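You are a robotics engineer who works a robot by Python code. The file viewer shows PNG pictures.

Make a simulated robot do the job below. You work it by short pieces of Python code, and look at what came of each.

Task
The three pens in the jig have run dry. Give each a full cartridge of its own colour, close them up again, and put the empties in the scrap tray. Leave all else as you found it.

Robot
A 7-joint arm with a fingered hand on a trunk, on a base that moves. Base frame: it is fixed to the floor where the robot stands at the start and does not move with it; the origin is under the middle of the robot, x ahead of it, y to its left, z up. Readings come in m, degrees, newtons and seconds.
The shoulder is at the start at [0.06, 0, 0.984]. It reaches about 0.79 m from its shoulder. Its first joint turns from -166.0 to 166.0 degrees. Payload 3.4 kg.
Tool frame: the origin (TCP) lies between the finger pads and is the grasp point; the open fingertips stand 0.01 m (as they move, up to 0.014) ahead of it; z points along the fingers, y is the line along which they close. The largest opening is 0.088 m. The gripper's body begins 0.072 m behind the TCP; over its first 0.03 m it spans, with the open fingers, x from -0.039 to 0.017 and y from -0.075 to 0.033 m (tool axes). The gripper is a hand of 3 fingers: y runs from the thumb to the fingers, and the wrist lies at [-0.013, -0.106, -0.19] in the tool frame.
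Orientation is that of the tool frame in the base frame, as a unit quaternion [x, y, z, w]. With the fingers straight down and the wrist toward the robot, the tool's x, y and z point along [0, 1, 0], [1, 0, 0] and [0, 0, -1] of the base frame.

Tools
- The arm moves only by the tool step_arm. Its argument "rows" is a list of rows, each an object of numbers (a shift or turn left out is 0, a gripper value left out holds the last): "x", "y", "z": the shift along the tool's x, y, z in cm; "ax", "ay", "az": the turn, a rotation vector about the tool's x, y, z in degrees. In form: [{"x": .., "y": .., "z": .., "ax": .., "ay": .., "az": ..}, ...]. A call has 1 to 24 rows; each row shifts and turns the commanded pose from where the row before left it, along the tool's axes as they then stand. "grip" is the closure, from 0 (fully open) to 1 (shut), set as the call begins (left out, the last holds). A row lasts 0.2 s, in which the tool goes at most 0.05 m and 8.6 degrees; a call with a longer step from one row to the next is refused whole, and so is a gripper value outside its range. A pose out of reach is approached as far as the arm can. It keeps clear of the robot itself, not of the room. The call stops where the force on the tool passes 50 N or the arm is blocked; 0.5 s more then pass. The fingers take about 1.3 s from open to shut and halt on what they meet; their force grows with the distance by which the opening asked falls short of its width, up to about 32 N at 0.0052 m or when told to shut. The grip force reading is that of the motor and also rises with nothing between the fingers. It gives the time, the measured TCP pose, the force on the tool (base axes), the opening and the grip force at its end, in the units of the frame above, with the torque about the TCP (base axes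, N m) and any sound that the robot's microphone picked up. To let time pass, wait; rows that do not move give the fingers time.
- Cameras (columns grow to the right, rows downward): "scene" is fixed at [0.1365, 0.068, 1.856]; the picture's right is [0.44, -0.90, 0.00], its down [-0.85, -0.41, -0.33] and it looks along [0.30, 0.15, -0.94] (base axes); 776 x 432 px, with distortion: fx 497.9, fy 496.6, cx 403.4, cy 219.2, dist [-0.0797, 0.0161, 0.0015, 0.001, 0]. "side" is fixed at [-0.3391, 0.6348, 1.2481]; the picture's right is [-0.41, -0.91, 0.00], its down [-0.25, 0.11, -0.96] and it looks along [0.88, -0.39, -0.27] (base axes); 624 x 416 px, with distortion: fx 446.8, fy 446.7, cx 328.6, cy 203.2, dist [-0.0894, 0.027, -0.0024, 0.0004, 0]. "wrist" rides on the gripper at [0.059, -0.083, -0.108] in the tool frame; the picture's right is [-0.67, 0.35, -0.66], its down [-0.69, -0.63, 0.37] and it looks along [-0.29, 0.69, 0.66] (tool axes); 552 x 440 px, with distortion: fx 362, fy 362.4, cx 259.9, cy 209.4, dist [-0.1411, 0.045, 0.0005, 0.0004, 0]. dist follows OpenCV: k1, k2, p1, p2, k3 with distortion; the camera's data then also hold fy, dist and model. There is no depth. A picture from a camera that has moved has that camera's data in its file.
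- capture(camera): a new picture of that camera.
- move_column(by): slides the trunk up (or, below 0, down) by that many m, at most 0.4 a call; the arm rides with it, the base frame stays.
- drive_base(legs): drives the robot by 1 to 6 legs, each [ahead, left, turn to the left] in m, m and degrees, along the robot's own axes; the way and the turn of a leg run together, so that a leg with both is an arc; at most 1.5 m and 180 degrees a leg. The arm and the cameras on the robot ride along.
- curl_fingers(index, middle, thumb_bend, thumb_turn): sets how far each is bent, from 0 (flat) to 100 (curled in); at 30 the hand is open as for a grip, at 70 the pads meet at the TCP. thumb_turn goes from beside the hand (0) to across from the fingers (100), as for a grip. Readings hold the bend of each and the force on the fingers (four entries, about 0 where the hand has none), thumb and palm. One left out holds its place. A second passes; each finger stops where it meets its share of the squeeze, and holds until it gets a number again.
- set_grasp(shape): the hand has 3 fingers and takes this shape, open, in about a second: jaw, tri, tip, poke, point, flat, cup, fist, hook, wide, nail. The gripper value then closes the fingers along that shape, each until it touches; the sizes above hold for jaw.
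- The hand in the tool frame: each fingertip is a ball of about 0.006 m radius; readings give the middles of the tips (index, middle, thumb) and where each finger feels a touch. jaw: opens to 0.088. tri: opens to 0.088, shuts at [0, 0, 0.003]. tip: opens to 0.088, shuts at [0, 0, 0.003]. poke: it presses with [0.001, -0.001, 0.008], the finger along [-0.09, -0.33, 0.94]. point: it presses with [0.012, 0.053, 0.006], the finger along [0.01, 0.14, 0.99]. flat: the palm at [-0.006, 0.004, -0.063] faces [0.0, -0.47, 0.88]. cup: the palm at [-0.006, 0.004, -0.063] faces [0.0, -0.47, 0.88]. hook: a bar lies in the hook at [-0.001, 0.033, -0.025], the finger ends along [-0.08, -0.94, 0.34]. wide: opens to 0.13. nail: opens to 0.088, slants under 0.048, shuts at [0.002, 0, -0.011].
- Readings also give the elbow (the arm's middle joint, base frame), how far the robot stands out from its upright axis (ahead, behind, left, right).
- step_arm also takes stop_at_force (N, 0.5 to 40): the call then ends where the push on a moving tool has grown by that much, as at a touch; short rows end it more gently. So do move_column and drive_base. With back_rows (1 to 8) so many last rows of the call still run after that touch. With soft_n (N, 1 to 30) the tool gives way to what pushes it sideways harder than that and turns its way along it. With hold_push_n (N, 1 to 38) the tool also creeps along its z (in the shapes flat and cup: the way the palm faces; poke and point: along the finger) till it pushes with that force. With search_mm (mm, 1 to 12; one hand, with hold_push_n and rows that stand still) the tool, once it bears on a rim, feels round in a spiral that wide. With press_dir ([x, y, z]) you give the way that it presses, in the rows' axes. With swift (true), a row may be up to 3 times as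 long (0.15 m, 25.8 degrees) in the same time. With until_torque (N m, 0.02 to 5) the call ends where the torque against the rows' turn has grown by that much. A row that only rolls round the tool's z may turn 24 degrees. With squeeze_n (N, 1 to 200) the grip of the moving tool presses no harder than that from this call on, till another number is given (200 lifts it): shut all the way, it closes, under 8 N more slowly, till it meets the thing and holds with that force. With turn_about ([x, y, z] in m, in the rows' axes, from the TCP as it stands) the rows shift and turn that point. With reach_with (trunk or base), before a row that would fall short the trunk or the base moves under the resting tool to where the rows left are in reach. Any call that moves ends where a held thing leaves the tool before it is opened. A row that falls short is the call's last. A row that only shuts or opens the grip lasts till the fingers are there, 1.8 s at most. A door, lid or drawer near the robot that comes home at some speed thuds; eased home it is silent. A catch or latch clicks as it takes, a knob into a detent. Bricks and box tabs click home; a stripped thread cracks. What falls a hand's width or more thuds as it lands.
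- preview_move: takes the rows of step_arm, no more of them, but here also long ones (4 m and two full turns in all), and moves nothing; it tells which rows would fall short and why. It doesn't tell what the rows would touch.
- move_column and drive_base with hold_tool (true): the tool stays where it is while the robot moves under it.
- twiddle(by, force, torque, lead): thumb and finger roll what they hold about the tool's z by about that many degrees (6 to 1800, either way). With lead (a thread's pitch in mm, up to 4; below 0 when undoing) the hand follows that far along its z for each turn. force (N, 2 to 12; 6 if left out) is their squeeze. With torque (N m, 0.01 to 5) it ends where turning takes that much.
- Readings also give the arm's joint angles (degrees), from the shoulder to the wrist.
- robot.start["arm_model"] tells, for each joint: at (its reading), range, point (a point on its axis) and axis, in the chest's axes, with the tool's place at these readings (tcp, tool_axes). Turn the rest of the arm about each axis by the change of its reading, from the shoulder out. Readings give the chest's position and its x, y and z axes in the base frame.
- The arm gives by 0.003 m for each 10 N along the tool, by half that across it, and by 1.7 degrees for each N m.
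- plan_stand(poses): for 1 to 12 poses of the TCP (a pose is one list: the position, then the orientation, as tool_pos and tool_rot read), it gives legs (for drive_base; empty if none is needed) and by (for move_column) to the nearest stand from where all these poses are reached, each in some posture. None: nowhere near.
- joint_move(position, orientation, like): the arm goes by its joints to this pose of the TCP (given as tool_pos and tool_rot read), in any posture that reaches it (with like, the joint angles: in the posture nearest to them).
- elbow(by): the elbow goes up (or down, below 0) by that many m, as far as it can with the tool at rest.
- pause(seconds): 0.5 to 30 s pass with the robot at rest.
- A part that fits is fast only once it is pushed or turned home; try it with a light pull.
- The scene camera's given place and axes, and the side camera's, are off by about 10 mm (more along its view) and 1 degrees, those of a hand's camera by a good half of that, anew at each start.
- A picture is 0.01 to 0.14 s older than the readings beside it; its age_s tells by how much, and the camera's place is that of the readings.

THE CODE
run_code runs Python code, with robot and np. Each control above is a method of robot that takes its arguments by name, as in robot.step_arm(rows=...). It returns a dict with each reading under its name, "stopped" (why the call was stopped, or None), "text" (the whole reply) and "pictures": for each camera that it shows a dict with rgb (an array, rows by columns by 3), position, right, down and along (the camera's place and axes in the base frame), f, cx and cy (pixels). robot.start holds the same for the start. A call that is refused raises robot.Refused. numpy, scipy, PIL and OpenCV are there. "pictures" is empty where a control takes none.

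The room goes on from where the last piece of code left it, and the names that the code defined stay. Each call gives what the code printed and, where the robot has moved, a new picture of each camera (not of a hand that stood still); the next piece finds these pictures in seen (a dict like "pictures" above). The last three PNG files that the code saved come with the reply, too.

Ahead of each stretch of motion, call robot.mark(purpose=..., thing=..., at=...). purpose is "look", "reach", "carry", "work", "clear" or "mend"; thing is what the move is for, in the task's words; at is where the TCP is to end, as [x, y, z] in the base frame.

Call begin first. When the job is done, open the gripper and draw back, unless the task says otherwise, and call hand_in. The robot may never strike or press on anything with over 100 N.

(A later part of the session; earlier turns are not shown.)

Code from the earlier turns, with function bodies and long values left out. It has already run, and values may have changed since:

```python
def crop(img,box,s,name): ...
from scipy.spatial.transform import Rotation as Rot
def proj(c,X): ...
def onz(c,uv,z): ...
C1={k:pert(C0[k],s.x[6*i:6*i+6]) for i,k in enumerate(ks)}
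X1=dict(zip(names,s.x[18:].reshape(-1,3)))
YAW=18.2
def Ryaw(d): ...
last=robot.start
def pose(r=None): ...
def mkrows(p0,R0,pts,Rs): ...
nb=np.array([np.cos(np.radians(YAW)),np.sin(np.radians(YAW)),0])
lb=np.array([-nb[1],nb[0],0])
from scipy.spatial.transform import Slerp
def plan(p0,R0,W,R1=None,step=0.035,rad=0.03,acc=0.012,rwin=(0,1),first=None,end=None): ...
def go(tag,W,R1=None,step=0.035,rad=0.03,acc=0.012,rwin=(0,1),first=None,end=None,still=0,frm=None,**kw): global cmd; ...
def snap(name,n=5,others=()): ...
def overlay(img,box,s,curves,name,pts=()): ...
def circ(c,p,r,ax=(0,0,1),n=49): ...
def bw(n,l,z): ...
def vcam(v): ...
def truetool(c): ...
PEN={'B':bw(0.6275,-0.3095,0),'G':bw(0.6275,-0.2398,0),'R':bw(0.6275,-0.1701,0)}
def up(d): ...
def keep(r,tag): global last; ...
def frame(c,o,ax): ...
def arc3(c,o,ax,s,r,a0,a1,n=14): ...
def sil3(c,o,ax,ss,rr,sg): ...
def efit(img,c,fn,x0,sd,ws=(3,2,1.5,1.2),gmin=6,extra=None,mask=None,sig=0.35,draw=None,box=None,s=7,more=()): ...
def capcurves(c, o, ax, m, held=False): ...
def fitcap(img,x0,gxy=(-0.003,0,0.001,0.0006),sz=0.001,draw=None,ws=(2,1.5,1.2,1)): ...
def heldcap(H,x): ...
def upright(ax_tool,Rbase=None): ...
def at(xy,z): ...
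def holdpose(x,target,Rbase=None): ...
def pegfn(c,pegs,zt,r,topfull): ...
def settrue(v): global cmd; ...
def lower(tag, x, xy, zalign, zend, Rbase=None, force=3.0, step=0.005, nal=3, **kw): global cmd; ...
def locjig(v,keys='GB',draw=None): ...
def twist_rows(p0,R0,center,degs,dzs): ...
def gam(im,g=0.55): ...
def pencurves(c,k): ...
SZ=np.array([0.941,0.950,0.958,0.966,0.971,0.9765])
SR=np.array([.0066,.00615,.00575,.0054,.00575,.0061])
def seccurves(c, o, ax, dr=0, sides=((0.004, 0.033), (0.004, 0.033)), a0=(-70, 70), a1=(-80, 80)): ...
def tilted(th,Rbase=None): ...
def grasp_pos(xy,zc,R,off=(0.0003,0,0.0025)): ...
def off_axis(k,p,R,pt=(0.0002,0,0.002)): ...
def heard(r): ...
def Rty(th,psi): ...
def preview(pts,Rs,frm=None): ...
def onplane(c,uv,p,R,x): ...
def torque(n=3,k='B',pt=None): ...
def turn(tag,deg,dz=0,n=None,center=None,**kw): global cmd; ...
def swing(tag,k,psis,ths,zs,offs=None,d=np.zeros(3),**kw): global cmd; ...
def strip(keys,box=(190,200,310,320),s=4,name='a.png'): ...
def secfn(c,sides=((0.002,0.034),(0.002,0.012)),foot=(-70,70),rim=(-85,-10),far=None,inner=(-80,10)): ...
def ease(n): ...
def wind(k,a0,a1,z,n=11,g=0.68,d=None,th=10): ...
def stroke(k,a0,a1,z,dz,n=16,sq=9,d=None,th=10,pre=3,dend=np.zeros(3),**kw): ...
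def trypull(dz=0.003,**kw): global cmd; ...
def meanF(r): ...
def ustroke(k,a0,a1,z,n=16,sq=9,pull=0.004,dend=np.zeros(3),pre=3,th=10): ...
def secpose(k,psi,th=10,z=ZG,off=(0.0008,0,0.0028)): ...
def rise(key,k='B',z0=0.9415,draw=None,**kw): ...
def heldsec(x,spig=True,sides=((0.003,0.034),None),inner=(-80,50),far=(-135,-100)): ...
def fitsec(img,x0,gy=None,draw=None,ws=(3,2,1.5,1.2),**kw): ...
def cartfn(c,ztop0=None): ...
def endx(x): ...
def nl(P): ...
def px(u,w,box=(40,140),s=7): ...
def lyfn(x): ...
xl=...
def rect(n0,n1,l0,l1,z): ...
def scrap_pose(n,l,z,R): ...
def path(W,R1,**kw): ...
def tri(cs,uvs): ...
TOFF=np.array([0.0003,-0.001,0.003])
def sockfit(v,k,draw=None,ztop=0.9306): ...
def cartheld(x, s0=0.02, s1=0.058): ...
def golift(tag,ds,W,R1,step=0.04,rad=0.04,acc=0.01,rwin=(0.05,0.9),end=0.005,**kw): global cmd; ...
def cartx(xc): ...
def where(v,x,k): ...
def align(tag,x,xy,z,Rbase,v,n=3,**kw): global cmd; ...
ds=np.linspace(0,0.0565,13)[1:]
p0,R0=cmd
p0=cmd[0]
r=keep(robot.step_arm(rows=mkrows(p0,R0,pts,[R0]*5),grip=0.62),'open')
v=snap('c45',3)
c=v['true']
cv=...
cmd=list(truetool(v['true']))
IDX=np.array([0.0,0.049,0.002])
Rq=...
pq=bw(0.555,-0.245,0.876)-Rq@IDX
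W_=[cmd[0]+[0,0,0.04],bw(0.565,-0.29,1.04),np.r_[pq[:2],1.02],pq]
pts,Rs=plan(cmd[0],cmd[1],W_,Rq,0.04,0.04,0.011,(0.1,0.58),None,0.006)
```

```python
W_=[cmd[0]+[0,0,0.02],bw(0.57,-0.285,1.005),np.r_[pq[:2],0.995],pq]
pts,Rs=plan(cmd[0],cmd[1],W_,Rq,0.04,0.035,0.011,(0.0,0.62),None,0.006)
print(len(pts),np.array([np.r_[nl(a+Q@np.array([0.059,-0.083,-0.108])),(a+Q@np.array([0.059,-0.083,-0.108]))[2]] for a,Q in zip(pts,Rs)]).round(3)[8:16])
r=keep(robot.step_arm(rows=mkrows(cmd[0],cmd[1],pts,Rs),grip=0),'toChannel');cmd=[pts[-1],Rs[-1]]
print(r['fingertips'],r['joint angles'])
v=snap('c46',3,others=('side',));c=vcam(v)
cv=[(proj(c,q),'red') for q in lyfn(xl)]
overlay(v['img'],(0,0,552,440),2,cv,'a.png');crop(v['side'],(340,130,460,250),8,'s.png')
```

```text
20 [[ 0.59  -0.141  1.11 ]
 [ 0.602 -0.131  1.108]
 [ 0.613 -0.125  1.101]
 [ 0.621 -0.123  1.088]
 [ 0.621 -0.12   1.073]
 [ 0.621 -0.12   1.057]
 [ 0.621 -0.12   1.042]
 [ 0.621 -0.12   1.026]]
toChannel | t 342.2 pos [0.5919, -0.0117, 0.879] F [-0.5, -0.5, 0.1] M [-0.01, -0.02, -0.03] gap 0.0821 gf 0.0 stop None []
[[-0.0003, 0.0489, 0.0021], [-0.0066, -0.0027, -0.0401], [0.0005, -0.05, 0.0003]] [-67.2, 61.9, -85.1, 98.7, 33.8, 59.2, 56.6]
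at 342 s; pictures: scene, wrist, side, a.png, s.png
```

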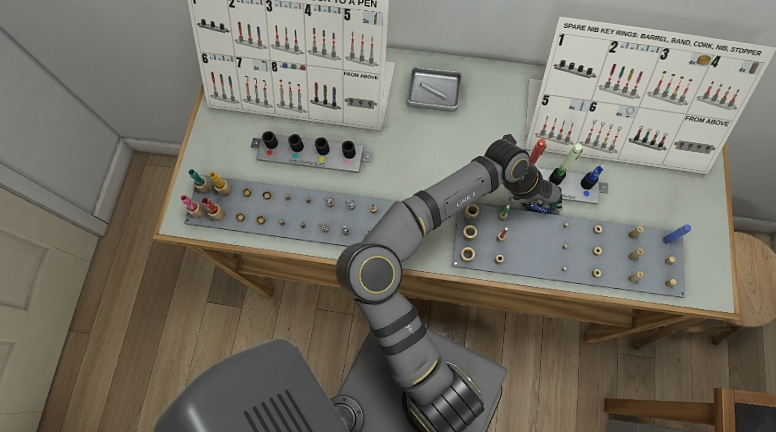

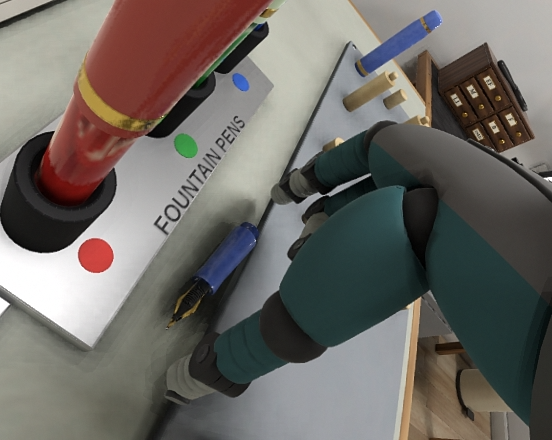

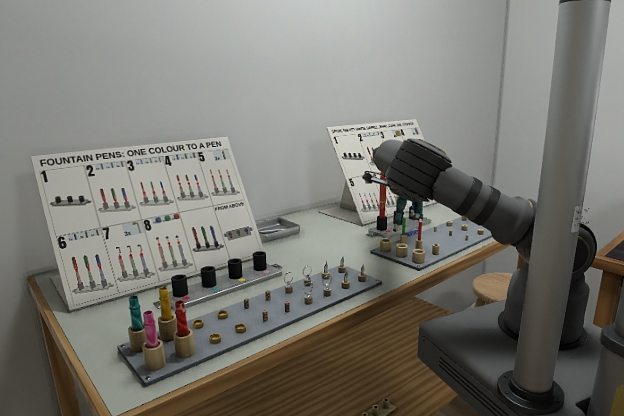

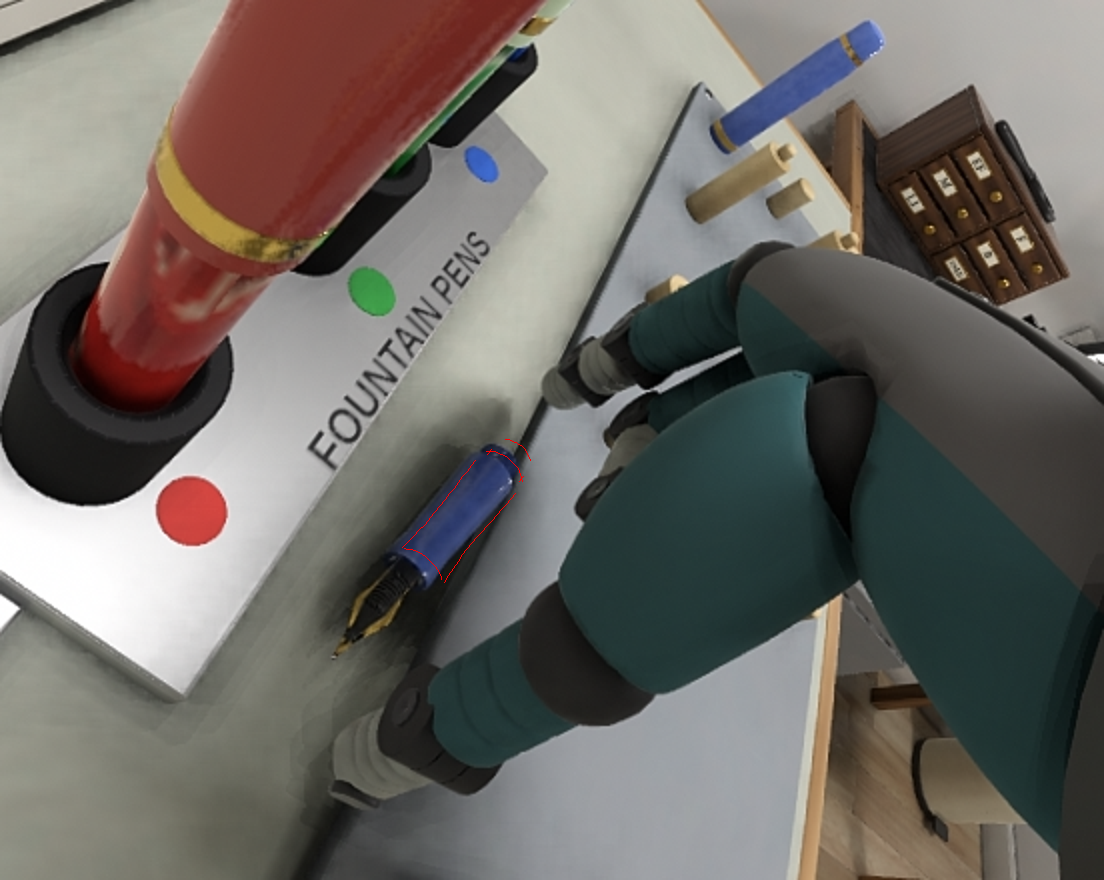

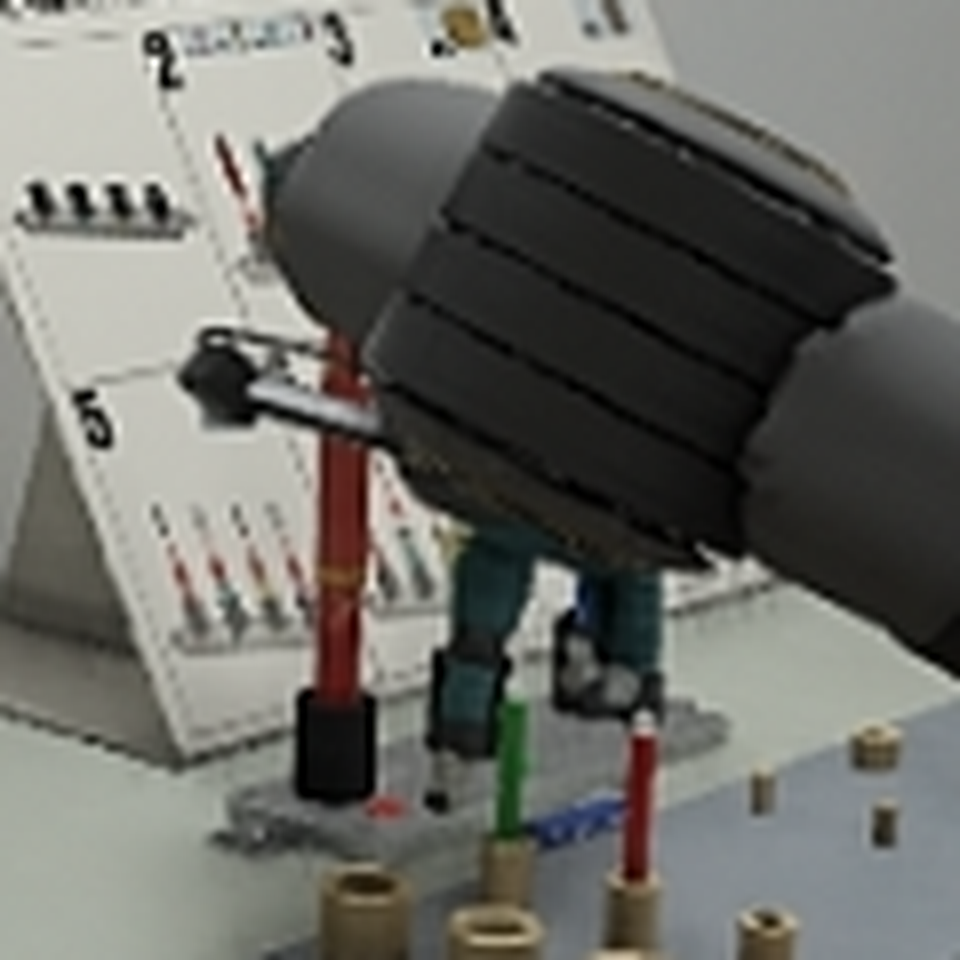

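```python
p,R=locjig(v,'RG',draw='a.png');c=v['true']
def fitly(v,x0,draw='b.png',ws=(6,4,3,2,1.5),spig=False):
    c=v['true']
    def fn(x):
        o=np.r_[x[:2],0.8589];ax=np.array([np.cos(x[2]),np.sin(x[2]),-0.014])
        ss=np.linspace(0.002,0.034,16);rr=np.interp(ss,SZ-0.941,SR)+0.0002
        return [sil3(c,o,ax,ss,rr,-1),sil3(c,o,ax,ss,rr,1),arc3(c,o,ax,0,.0066,-60,60),arc3(c,o,ax,0.0355,.006,-60,60)]
    x,err,q=efit(v['img'],c,fn,x0[:3],[.003,.003,.08],ws=ws,draw=draw)
    print('foot',nl(x[:2]),'heading',round(np.degrees(x[2])-YAW,1),q);return x
xl2=fitly(v,[xl[0]+0.002,xl[1]+0.001,xl[2]-0.03])
print('index',nl(p+R@IDX),(p+R@IDX)[2],last['elbow'])
```

```text
loc [ 0.21  1.09 -1.    0.07  0.01] (83, 96, 0.15) true [ 0.5919 -0.0126  0.8814] true-cmd [ 1.01 -0.43  1.72] [-0.02 -0.29  0.18]
foot [ 0.5546 -0.2238] heading 79.2 (60, 60, 0.32)
index [ 0.556  -0.2457] 0.8778085867116084 [0.2659, 0.1995, 1.1059]
at 342 s; pictures: a.png, b.png
```

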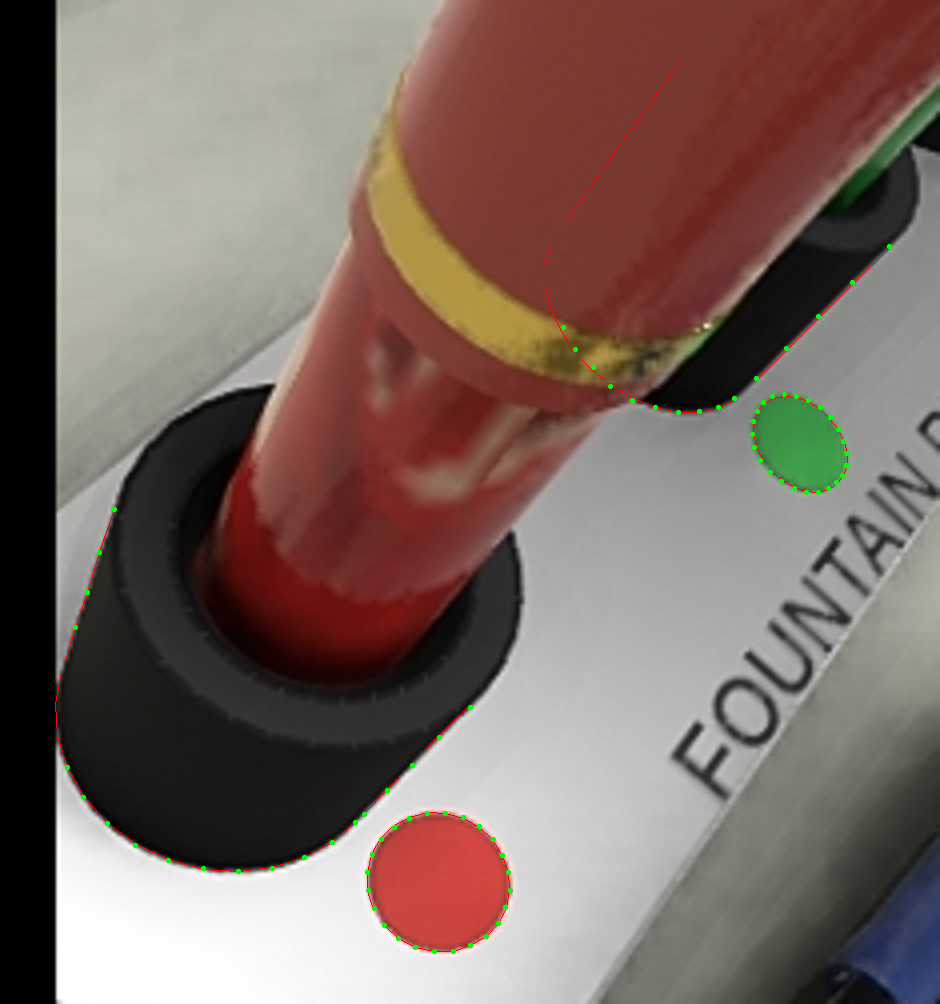

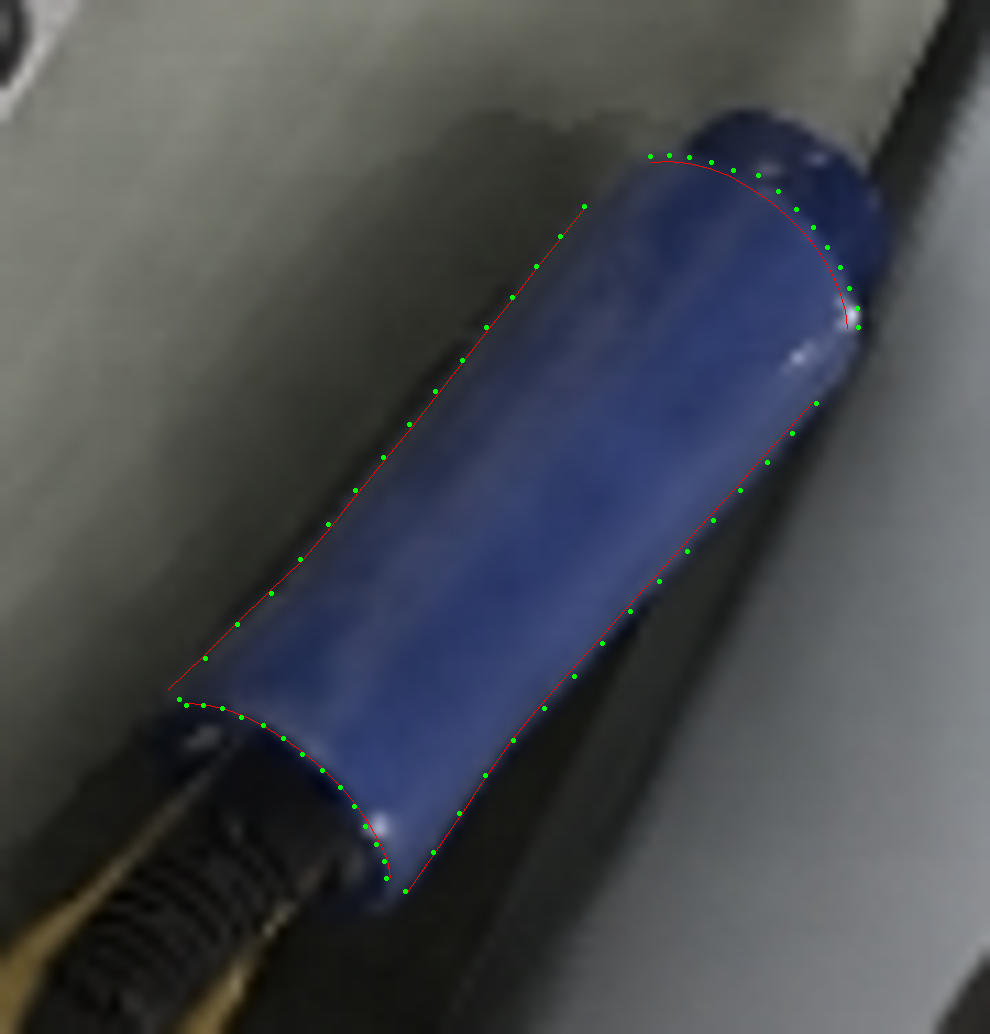

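```python
cmd=[p,cmd[1]];R0=cmd[1]
e_=0.186*nb+0.983*lb
def ipos(n,l,z): return bw(n,l,z)-R0@IDX
a0=ipos(0.5548,-0.242,0.8600);a1=ipos(0.5540,-0.2345,0.8598)
pts=[ipos(0.5555,-0.245,0.871),ipos(0.555,-0.244,0.864),a0,(a0+a1)/2,a1]+[a1+e_*d for d in np.arange(1,10)*0.0065]
robot.mark(purpose='mend',thing='blue pen section',at=(a1+0.12*e_).round(4).tolist())
r=keep(robot.step_arm(rows=mkrows(cmd[0],R0,pts,[R0]*len(pts)),stop_at_force=6),'slide');cmd=[pts[-1],R0]
if r['stopped']: cmd=list(pose(r))
print(r['fingertips'],r['finger forces'],r['elbow'])
v=snap('c47',2)
crop(v['img'],(0,0,552,440),2,'a.png')
```

```text
slide | t 346.2 pos [0.5792, 0.0552, 0.8646] F [0.1, 0.1, 0.4] M [-0.02, -0.02, 0.03] gap 0.0821 gf 0.1 stop None []
[[-0.0003, 0.0489, 0.0021], [-0.0066, -0.0027, -0.0401], [0.0005, -0.05, 0.0003]] [0.2, 0.0, 0.0, 0.1, 0.0, 0.0] [0.2383, 0.2217, 1.0877]
at 346 s; pictures: scene, wrist, side, a.png
```

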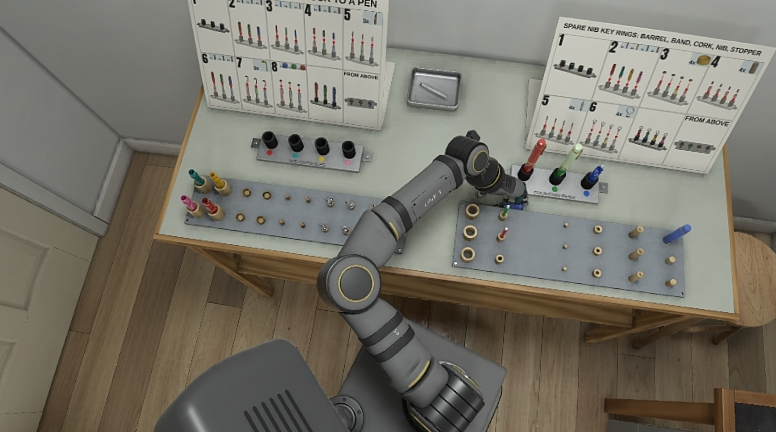

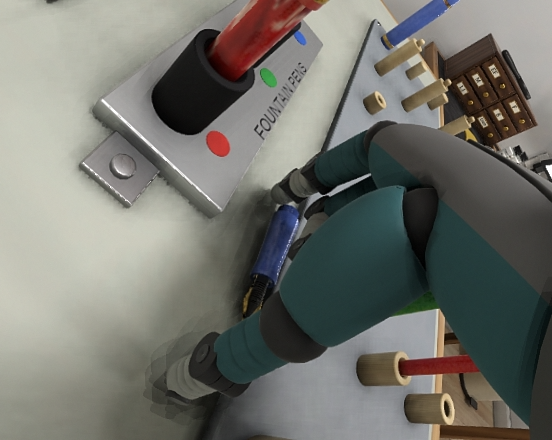

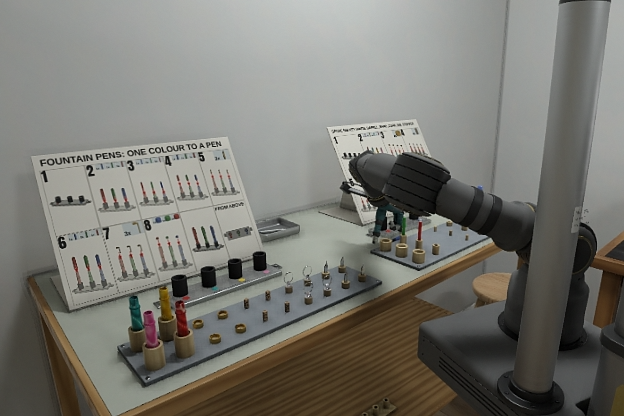

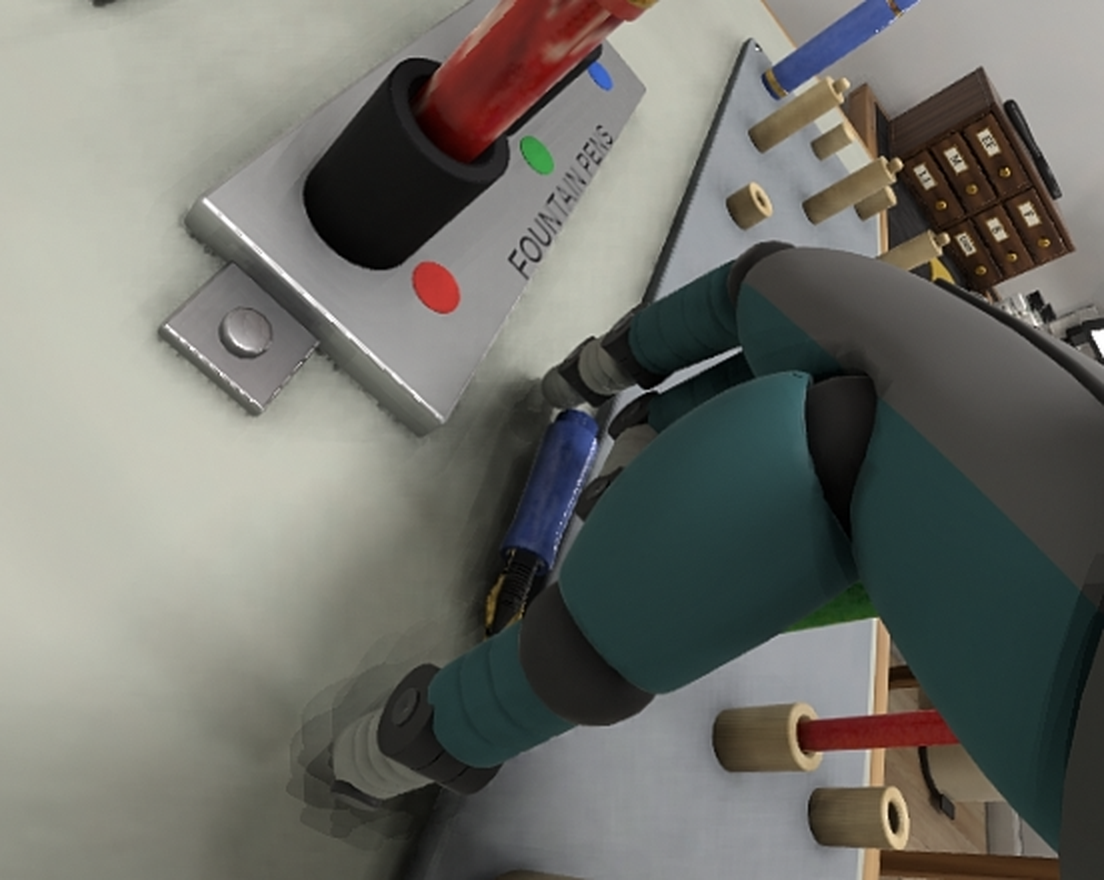

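```python
p,R=locjig(v,'R');c=v['true']
a_=onz(c,[(288.5,213)],0.8589)[0];b_=onz(c,[(264,276)],0.8583)[0]
xl2=fitly(v,[a_[0],a_[1],np.arctan2(*(b_-a_)[1::-1])])
print('index',nl(p+R@IDX),(p+R@IDX)[2])
print('jig corner',nl(onz(c,[(221,211.5),(101,98.5)],0.8611)).T,'tab',nl(onz(c,[(129.5,205),(81,164)],0.856)).T)
```

```text
loc [-0.48  1.08  0.35  0.09  0.02] (48, 48, 0.1) true [0.5789 0.0545 0.8638] true-cmd [-0.2  -0.94  0.31] [-0.09 -0.24  0.2 ]
foot [ 0.5563 -0.1716] heading 93.1 (50, 60, 0.6)
index [ 0.5646 -0.1778] 0.8602307898028538
jig corner [[ 0.5865 -0.1424]
 [ 0.6502 -0.143 ]] tab [[ 0.6161 -0.1198]
 [ 0.6381 -0.1195]]
at 346 s; pictures: b.png
```

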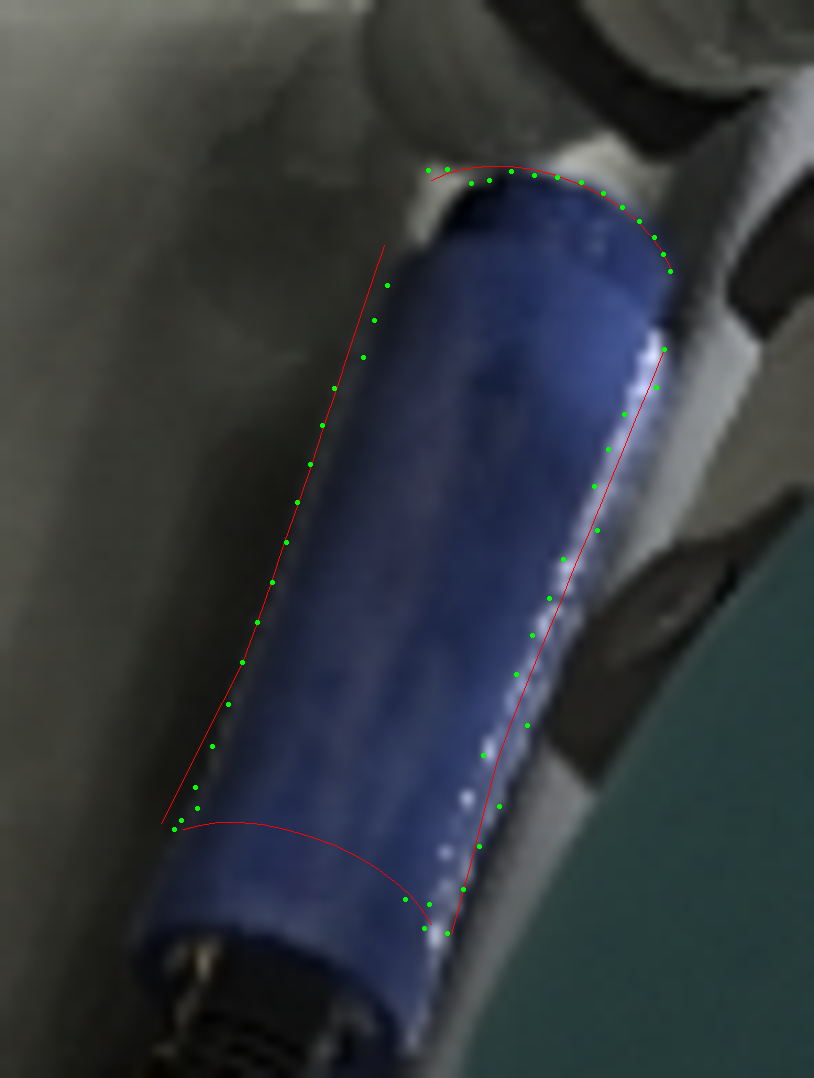

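```python
print('tray corner',nl(onz(C1['scene'],[(459.5,202.5),(453,266)],0.859)).T,X1['cup0'],nl(X1['cup0']))
cmd=[p,cmd[1]]
R1=Ryaw(YAW-93)@Rot.from_euler('y',-8,degrees=True).as_matrix()@(Ryaw(YAW-93).T@Rq)
print('palm n shift',((R1@np.array([0,0,-0.06]))@nb).round(4))
if (R1@np.array([0,0,-0.06]))@nb<0: R1=Ryaw(YAW-93)@Rot.from_euler('y',8,degrees=True).as_matrix()@(Ryaw(YAW-93).T@Rq)
Rm=Slerp([0,1],Rot.from_matrix([cmd[1],R1]))
I=[(0.562,-0.181),(0.557,-0.182),(0.5548,-0.179)]+[(0.5550,l) for l in np.arange(-0.174,-0.055,0.0085)]
Rs=list(Rm([0.35,0.7,1]).as_matrix())+[R1]*(len(I)-3)
pts=[bw(a,b,0.8597)-Q@IDX for (a,b),Q in zip(I,Rs)];print(len(pts),I[-1])
robot.mark(purpose='mend',thing='blue pen section',at=pts[-1].round(4).tolist())
r=keep(robot.step_arm(rows=mkrows(cmd[0],cmd[1],pts,Rs)),'slide');cmd=[pts[-1],R1]
if r['stopped']: cmd=list(pose(r))
print(r['fingertips'],r['finger forces'],r['elbow'],r['joint angles'])
v=snap('c48',2)
crop(v['img'],(0,0,552,440),2,'a.png')
```

```text
tray corner [[ 0.544  -0.0385]
 [ 0.4025 -0.0405]] [0.5166 0.1019 0.8827] [ 0.5226 -0.0645]
palm n shift 0.0082
17 (0.555, np.float64(-0.06349999999999989))
slide | t 350.2 pos [0.5348, 0.1627, 0.8623] F [-0.4, 0.4, -0.4] M [-0.02, 0.01, 0.0] gap 0.0821 gf 0.1 stop None []
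[[-0.0003, 0.0489, 0.0021], [-0.0066, -0.0027, -0.0401], [0.0005, -0.05, 0.0003]] [0.0, 0.0, 0.1, 0.0, 0.0, 0.0] [0.2093, 0.2373, 1.0771] [-82.2, 68.5, -82.3, 86.3, 31.9, 81.9, 75.2]
at 350 s; pictures: scene, wrist, side, a.png
```

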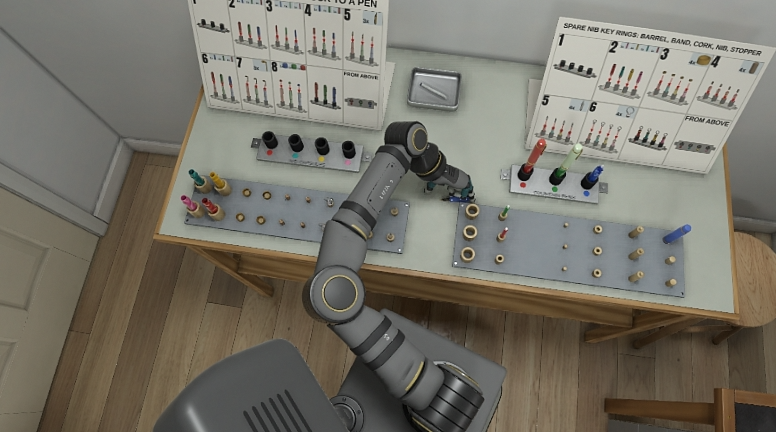

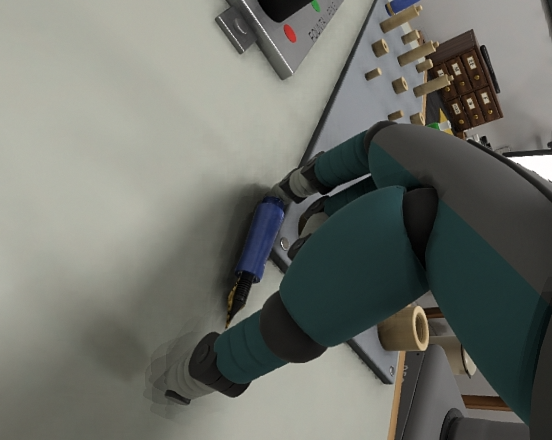

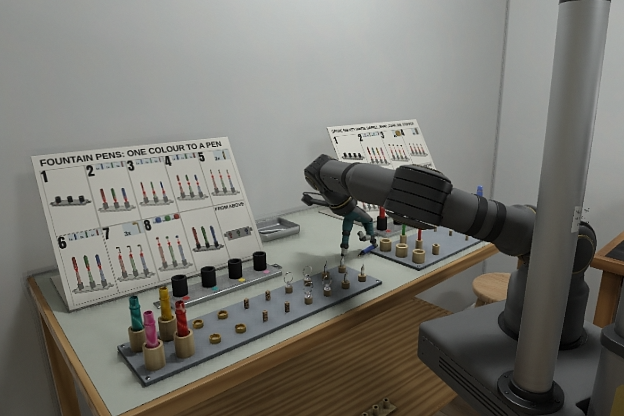

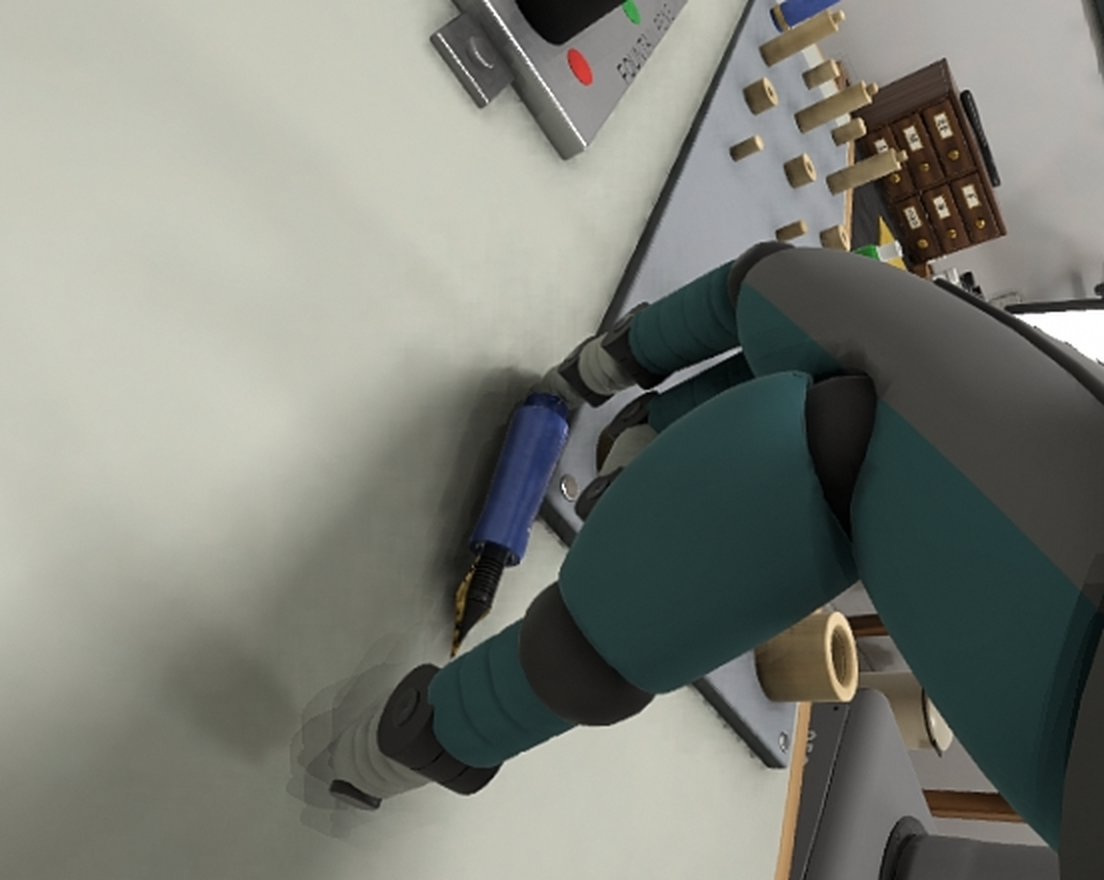

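```python
Rg=Ryaw(YAW)@Rot.from_euler('y',-30,degrees=True).as_matrix()
print('hand leans to l by',(Rg@np.array([0,0,-1.]))@lb)
if (Rg@np.array([0,0,-1.]))@lb<0: Rg=Ryaw(YAW)@Rot.from_euler('y',30,degrees=True).as_matrix()
p0,R0=cmd
pts0=[p0+lb*d for d in (0.005,0.011,0.016)]+[p0+lb*0.015+[0,0,0.003],p0+lb*0.013+[0,0,0.012]]
pg=bw(0.5535,-0.018,0.8586)-Rg@TOFF
pts,Rs=plan(pts0[-1],R0,[pts0[-1]+[0,0,0.03],pg+[0,0,0.03]],Rg,0.02,0.02,0.008,(0.15,1),0.012,0.004)
rows=mkrows(p0,R0,pts0+list(pts),[R0]*5+list(Rs));print(len(rows))
allp=np.array([[a+Q@np.array(w) for w in ([0,0.049,0.009],[0,-0.049,0.009],[0,0.055,-0.02],[0,-0.055,-0.03],[0.059,-0.083,-0.108])] for a,Q in zip(pts,Rs)])
for j in range(5): print(j,np.c_[nl(allp[:,j]).T,allp[:,j,2]].round(3)[::3].tolist())
print(robot.preview_move(rows=rows)['text'])
```

```text
hand leans to l by 0.4999999999999999
21
0 [[0.554, -0.05, 0.866], [0.563, -0.05, 0.876], [0.581, -0.046, 0.886], [0.595, -0.039, 0.892], [0.602, -0.029, 0.888], [0.604, -0.021, 0.884]]
1 [[0.56, 0.048, 0.87], [0.55, 0.047, 0.876], [0.531, 0.038, 0.881], [0.516, 0.02, 0.886], [0.507, -0.006, 0.885], [0.505, -0.021, 0.884]]
2 [[0.558, -0.057, 0.895], [0.569, -0.056, 0.904], [0.59, -0.046, 0.914], [0.604, -0.033, 0.92], [0.61, -0.017, 0.914], [0.61, -0.007, 0.909]]
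3 [[0.565, 0.052, 0.908], [0.556, 0.054, 0.914], [0.536, 0.05, 0.918], [0.518, 0.036, 0.922], [0.504, 0.013, 0.919], [0.5, -0.002, 0.917]]
4 [[0.636, 0.074, 0.978], [0.623, 0.091, 0.98], [0.587, 0.116, 0.976], [0.542, 0.121, 0.971], [0.496, 0.106, 0.961], [0.472, 0.088, 0.955]]
every row is in reach
fingertips at the last pose, as now bent (base frame): [[0.579, 0.174, 0.888], [0.525, 0.172, 0.928], [0.485, 0.143, 0.889]]
at 350 s; pictures: scene, wrist, side
```

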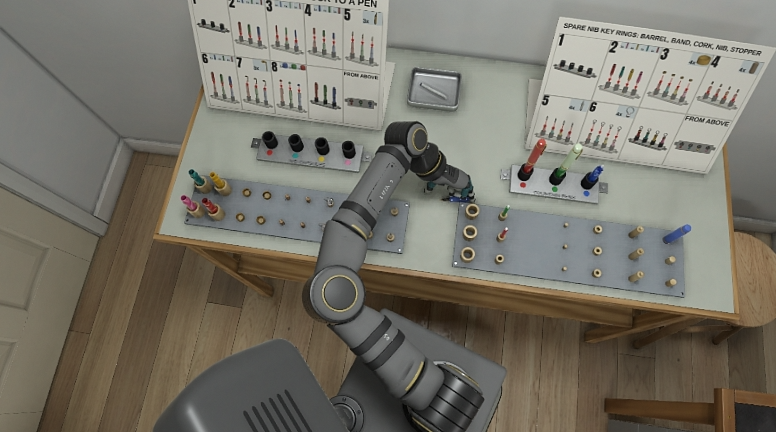

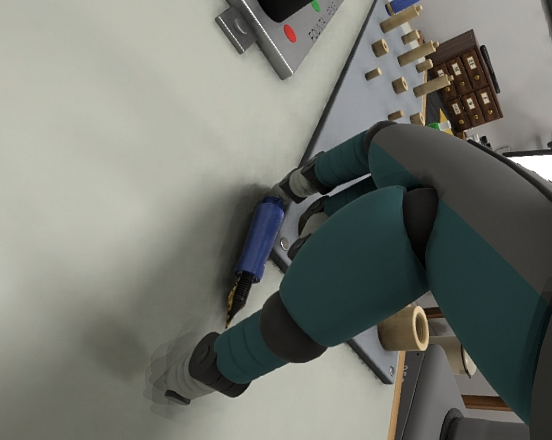

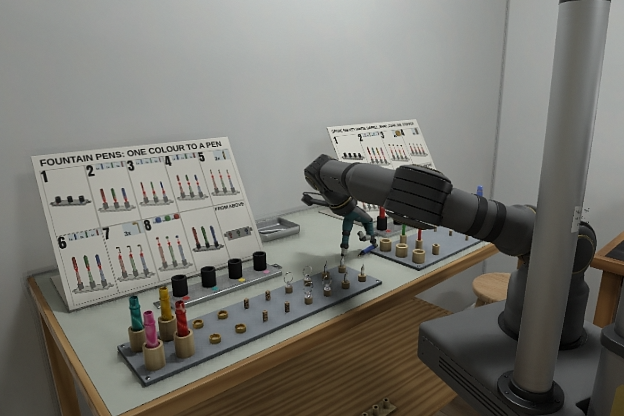

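```python
sg=1 if (Ryaw(YAW)@Rot.from_euler('y',24,degrees=True).as_matrix()@np.array([0,0,-1.]))@lb>0 else -1
Rg=Ryaw(YAW)@Rot.from_euler('y',24*sg,degrees=True).as_matrix()
pg=bw(0.5535,-0.018,0.8586)-Rg@TOFF
pts,Rs=plan(pts0[-1],R0,[pts0[-1]+[0,0,0.025],pg+[0,0,0.024]],Rg,0.02,0.02,0.008,(0.15,1),0.012,0.004)
rows=mkrows(p0,R0,pts0+list(pts),[R0]*5+list(Rs));print(len(rows))
robot.mark(purpose='mend',thing='blue pen section',at=pg.round(4).tolist())
r=keep(robot.step_arm(rows=rows),'turn');cmd=[pts[-1],Rg]
print(r['fingertips'],r['elbow'],r['joint angles'])
v=snap('c49',3,others=('side',))
crop(v['img'],(0,0,552,440),2,'a.png')
```

```text
21
turn | t 354.8 pos [0.5324, 0.1596, 0.8838] F [0.1, 0.1, -0.4] M [0.01, 0.01, -0.01] gap 0.0821 gf 0.1 stop None []
[[-0.0003, 0.0489, 0.0021], [-0.0066, -0.0027, -0.0401], [0.0005, -0.05, 0.0003]] [0.1315, 0.15, 1.1996] [-107.7, 33.6, -83.1, 123.0, 10.4, 19.2, 1.1]
at 355 s; pictures: scene, wrist, side, a.png
```

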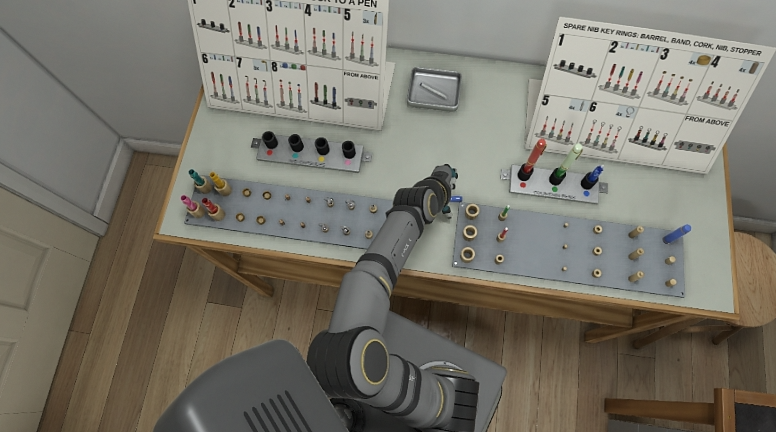

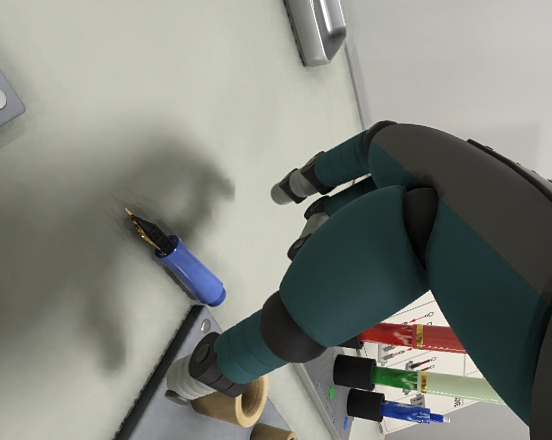

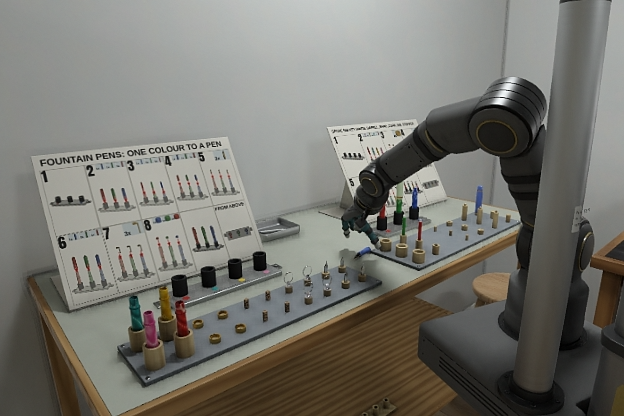

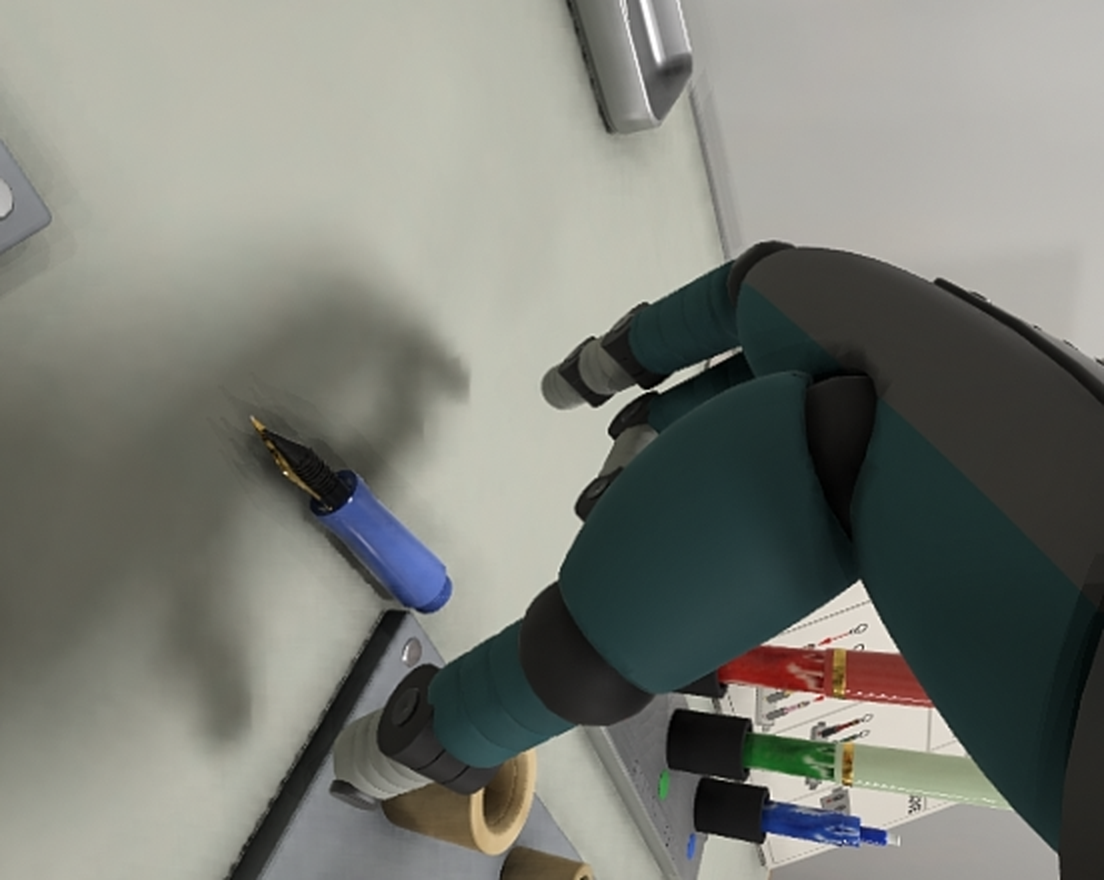

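```python
v['true']=vcam(v);c=v['true'];p,R=truetool(c)
def fitly(v,x0,draw='b.png',ws=(5,4,3,2,1.5)):
    c=v['true']
    def fn(x):
        o=np.r_[x[:2],0.8589+x[3]];ax=np.array([np.cos(x[2]),np.sin(x[2]),-0.014])
        ss=np.linspace(0.002,0.034,16);rr=np.interp(ss,SZ-0.941,SR)+0.0002
        return [sil3(c,o,ax,ss,rr,-1),sil3(c,o,ax,ss,rr,1),arc3(c,o,ax,0,.0067,-60,60),arc3(c,o,ax,0.0357,.0042,-70,70),arc3(c,o,ax,-0.0058,.0053,-40,40)]
    x,err,q=efit(v['img'],c,fn,x0,[.003,.003,.08,.001],ws=ws,draw=draw)
    print('foot',nl(x[:2]),'heading',round(np.degrees(x[2])-YAW,1),'dz',x[3].round(4),(err*1000).round(2),q);return x
a_=onz(c,[(211.5,291.5)],0.8589)[0];b_=onz(c,[(166.5,246.5)],0.8583)[0];print(np.linalg.norm(a_-b_))
xl2=fitly(v,[a_[0],a_[1],np.arctan2(*(b_-a_)[1::-1]),0])
print('tray corner',nl(onz(c,[(203,305)],0.859)).T,'p',nl(p),p[2],p-cmd[0])
```

```text
0.03636222281026025
foot [ 0.5557 -0.0344] heading 101.6 dz -0.0027 [0.24 0.19 3.08 0.24] (74, 74, 0.18)
tray corner [[ 0.5457 -0.032 ]] p [ 0.5558 -0.0145] 0.8841913084328756 [ 0.0004  0.0028 -0.0013]
at 355 s; pictures: b.png
```

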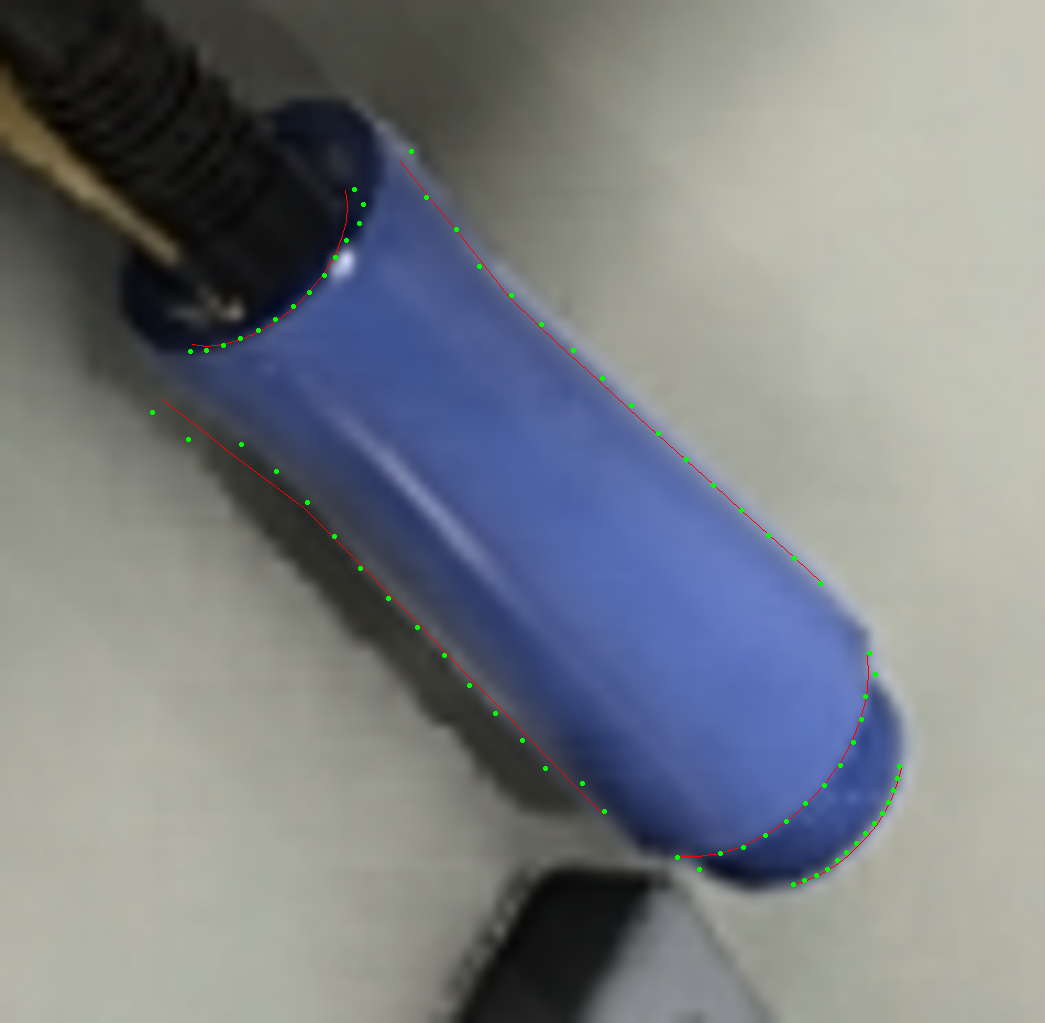

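```python
def fitly(v,x0,draw='b.png',ws=(5,4,3,2,1.5),sdz=0.0001):
    c=v['true']
    def fn(x):
        o=np.r_[x[:2],0.8589+x[3]];ax=np.array([np.cos(x[2]),np.sin(x[2]),-0.014])
        ss=np.linspace(0.002,0.034,16);rr=np.interp(ss,SZ-0.941,SR)+0.0002
        return [sil3(c,o,ax,ss,rr,-1),sil3(c,o,ax,ss,rr,1),arc3(c,o,ax,0,.0067,-60,60),arc3(c,o,ax,0.0355,.0059,-70,70),arc3(c,o,ax,-0.0058,.0053,-40,40)]
    x,err,q=efit(v['img'],c,fn,x0,[.003,.003,.08,sdz],ws=ws,draw=draw)
    print('foot',nl(x[:2]),'heading',round(np.degrees(x[2])-YAW,1),'dz',x[3].round(4),(err*1000).round(2),q);return x
xl2=fitly(v,[a_[0],a_[1],np.arctan2(*(b_-a_)[1::-1]),0],sdz=0.001)
xl2=fitly(v,[a_[0],a_[1],np.arctan2(*(b_-a_)[1::-1]),0])
hd=np.degrees(xl2[2]);G=np.r_[xl2[:2]+0.021*np.array([np.cos(xl2[2]),np.sin(xl2[2])]),0.8586]
Rg=Ryaw(hd-90)@Rot.from_euler('y',24*sg,degrees=True).as_matrix()
pg=G-Rg@TOFF
cmd=[p,R]
r=go('down',[pg+[0,0,0.012],pg+[0,0,0.0005]],Rg,step=0.008,rad=0.006,acc=0.004,rwin=(0,0.6),end=0.002,grip=0.66)
print(r['fingertips'],r['finger forces'])
v=snap('c50',3);v['true']=vcam(v);xl3=fitly(v,xl2)
p,R=truetool(v['true']);print((R.T@(np.r_[xl3[:2]+0.021*np.array([np.cos(xl3[2]),np.sin(xl3[2])]),0.8586]-p)*1000).round(1))
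crop(v['img'],(130,170,350,370),5,'a.png')
```

```text
foot [ 0.5535 -0.0316] heading 100.0 dz -0.0005 [0.22 0.17 2.63 0.22] (74, 74, 0.22)
foot [ 0.5532 -0.0311] heading 100.2 dz -0.0001 [0.1  0.08 2.49 0.09] (74, 74, 0.27)
down | t 356.3 pos [0.5251, 0.1635, 0.8636] F [0.5, -0.7, -0.6] M [0.05, -0.02, 0.0] gap 0.0298 gf 0.1 stop None []
   rows 5 err mm [-0.6  0.5  1.6] rot err [ 0.02 -0.07  0.03] q [-105.4, 25.8, -78.5, 128.5, 7.1, 9.0, -6.2]
[[0.0002, 0.0178, 0.0031], [-0.0078, -0.0032, -0.0413], [0.0001, -0.0214, 0.002]] [0.1, 0.1, 0.1, 0.0, 0.0, 0.0]
foot [ 0.5526 -0.0309] heading 100.5 dz -0.0001 [0.16 0.1  4.17 0.1 ] (47, 74, 0.31)
[ 0.8 -1.8  4.5]
at 356 s; pictures: scene, wrist, side, b.png, a.png
```

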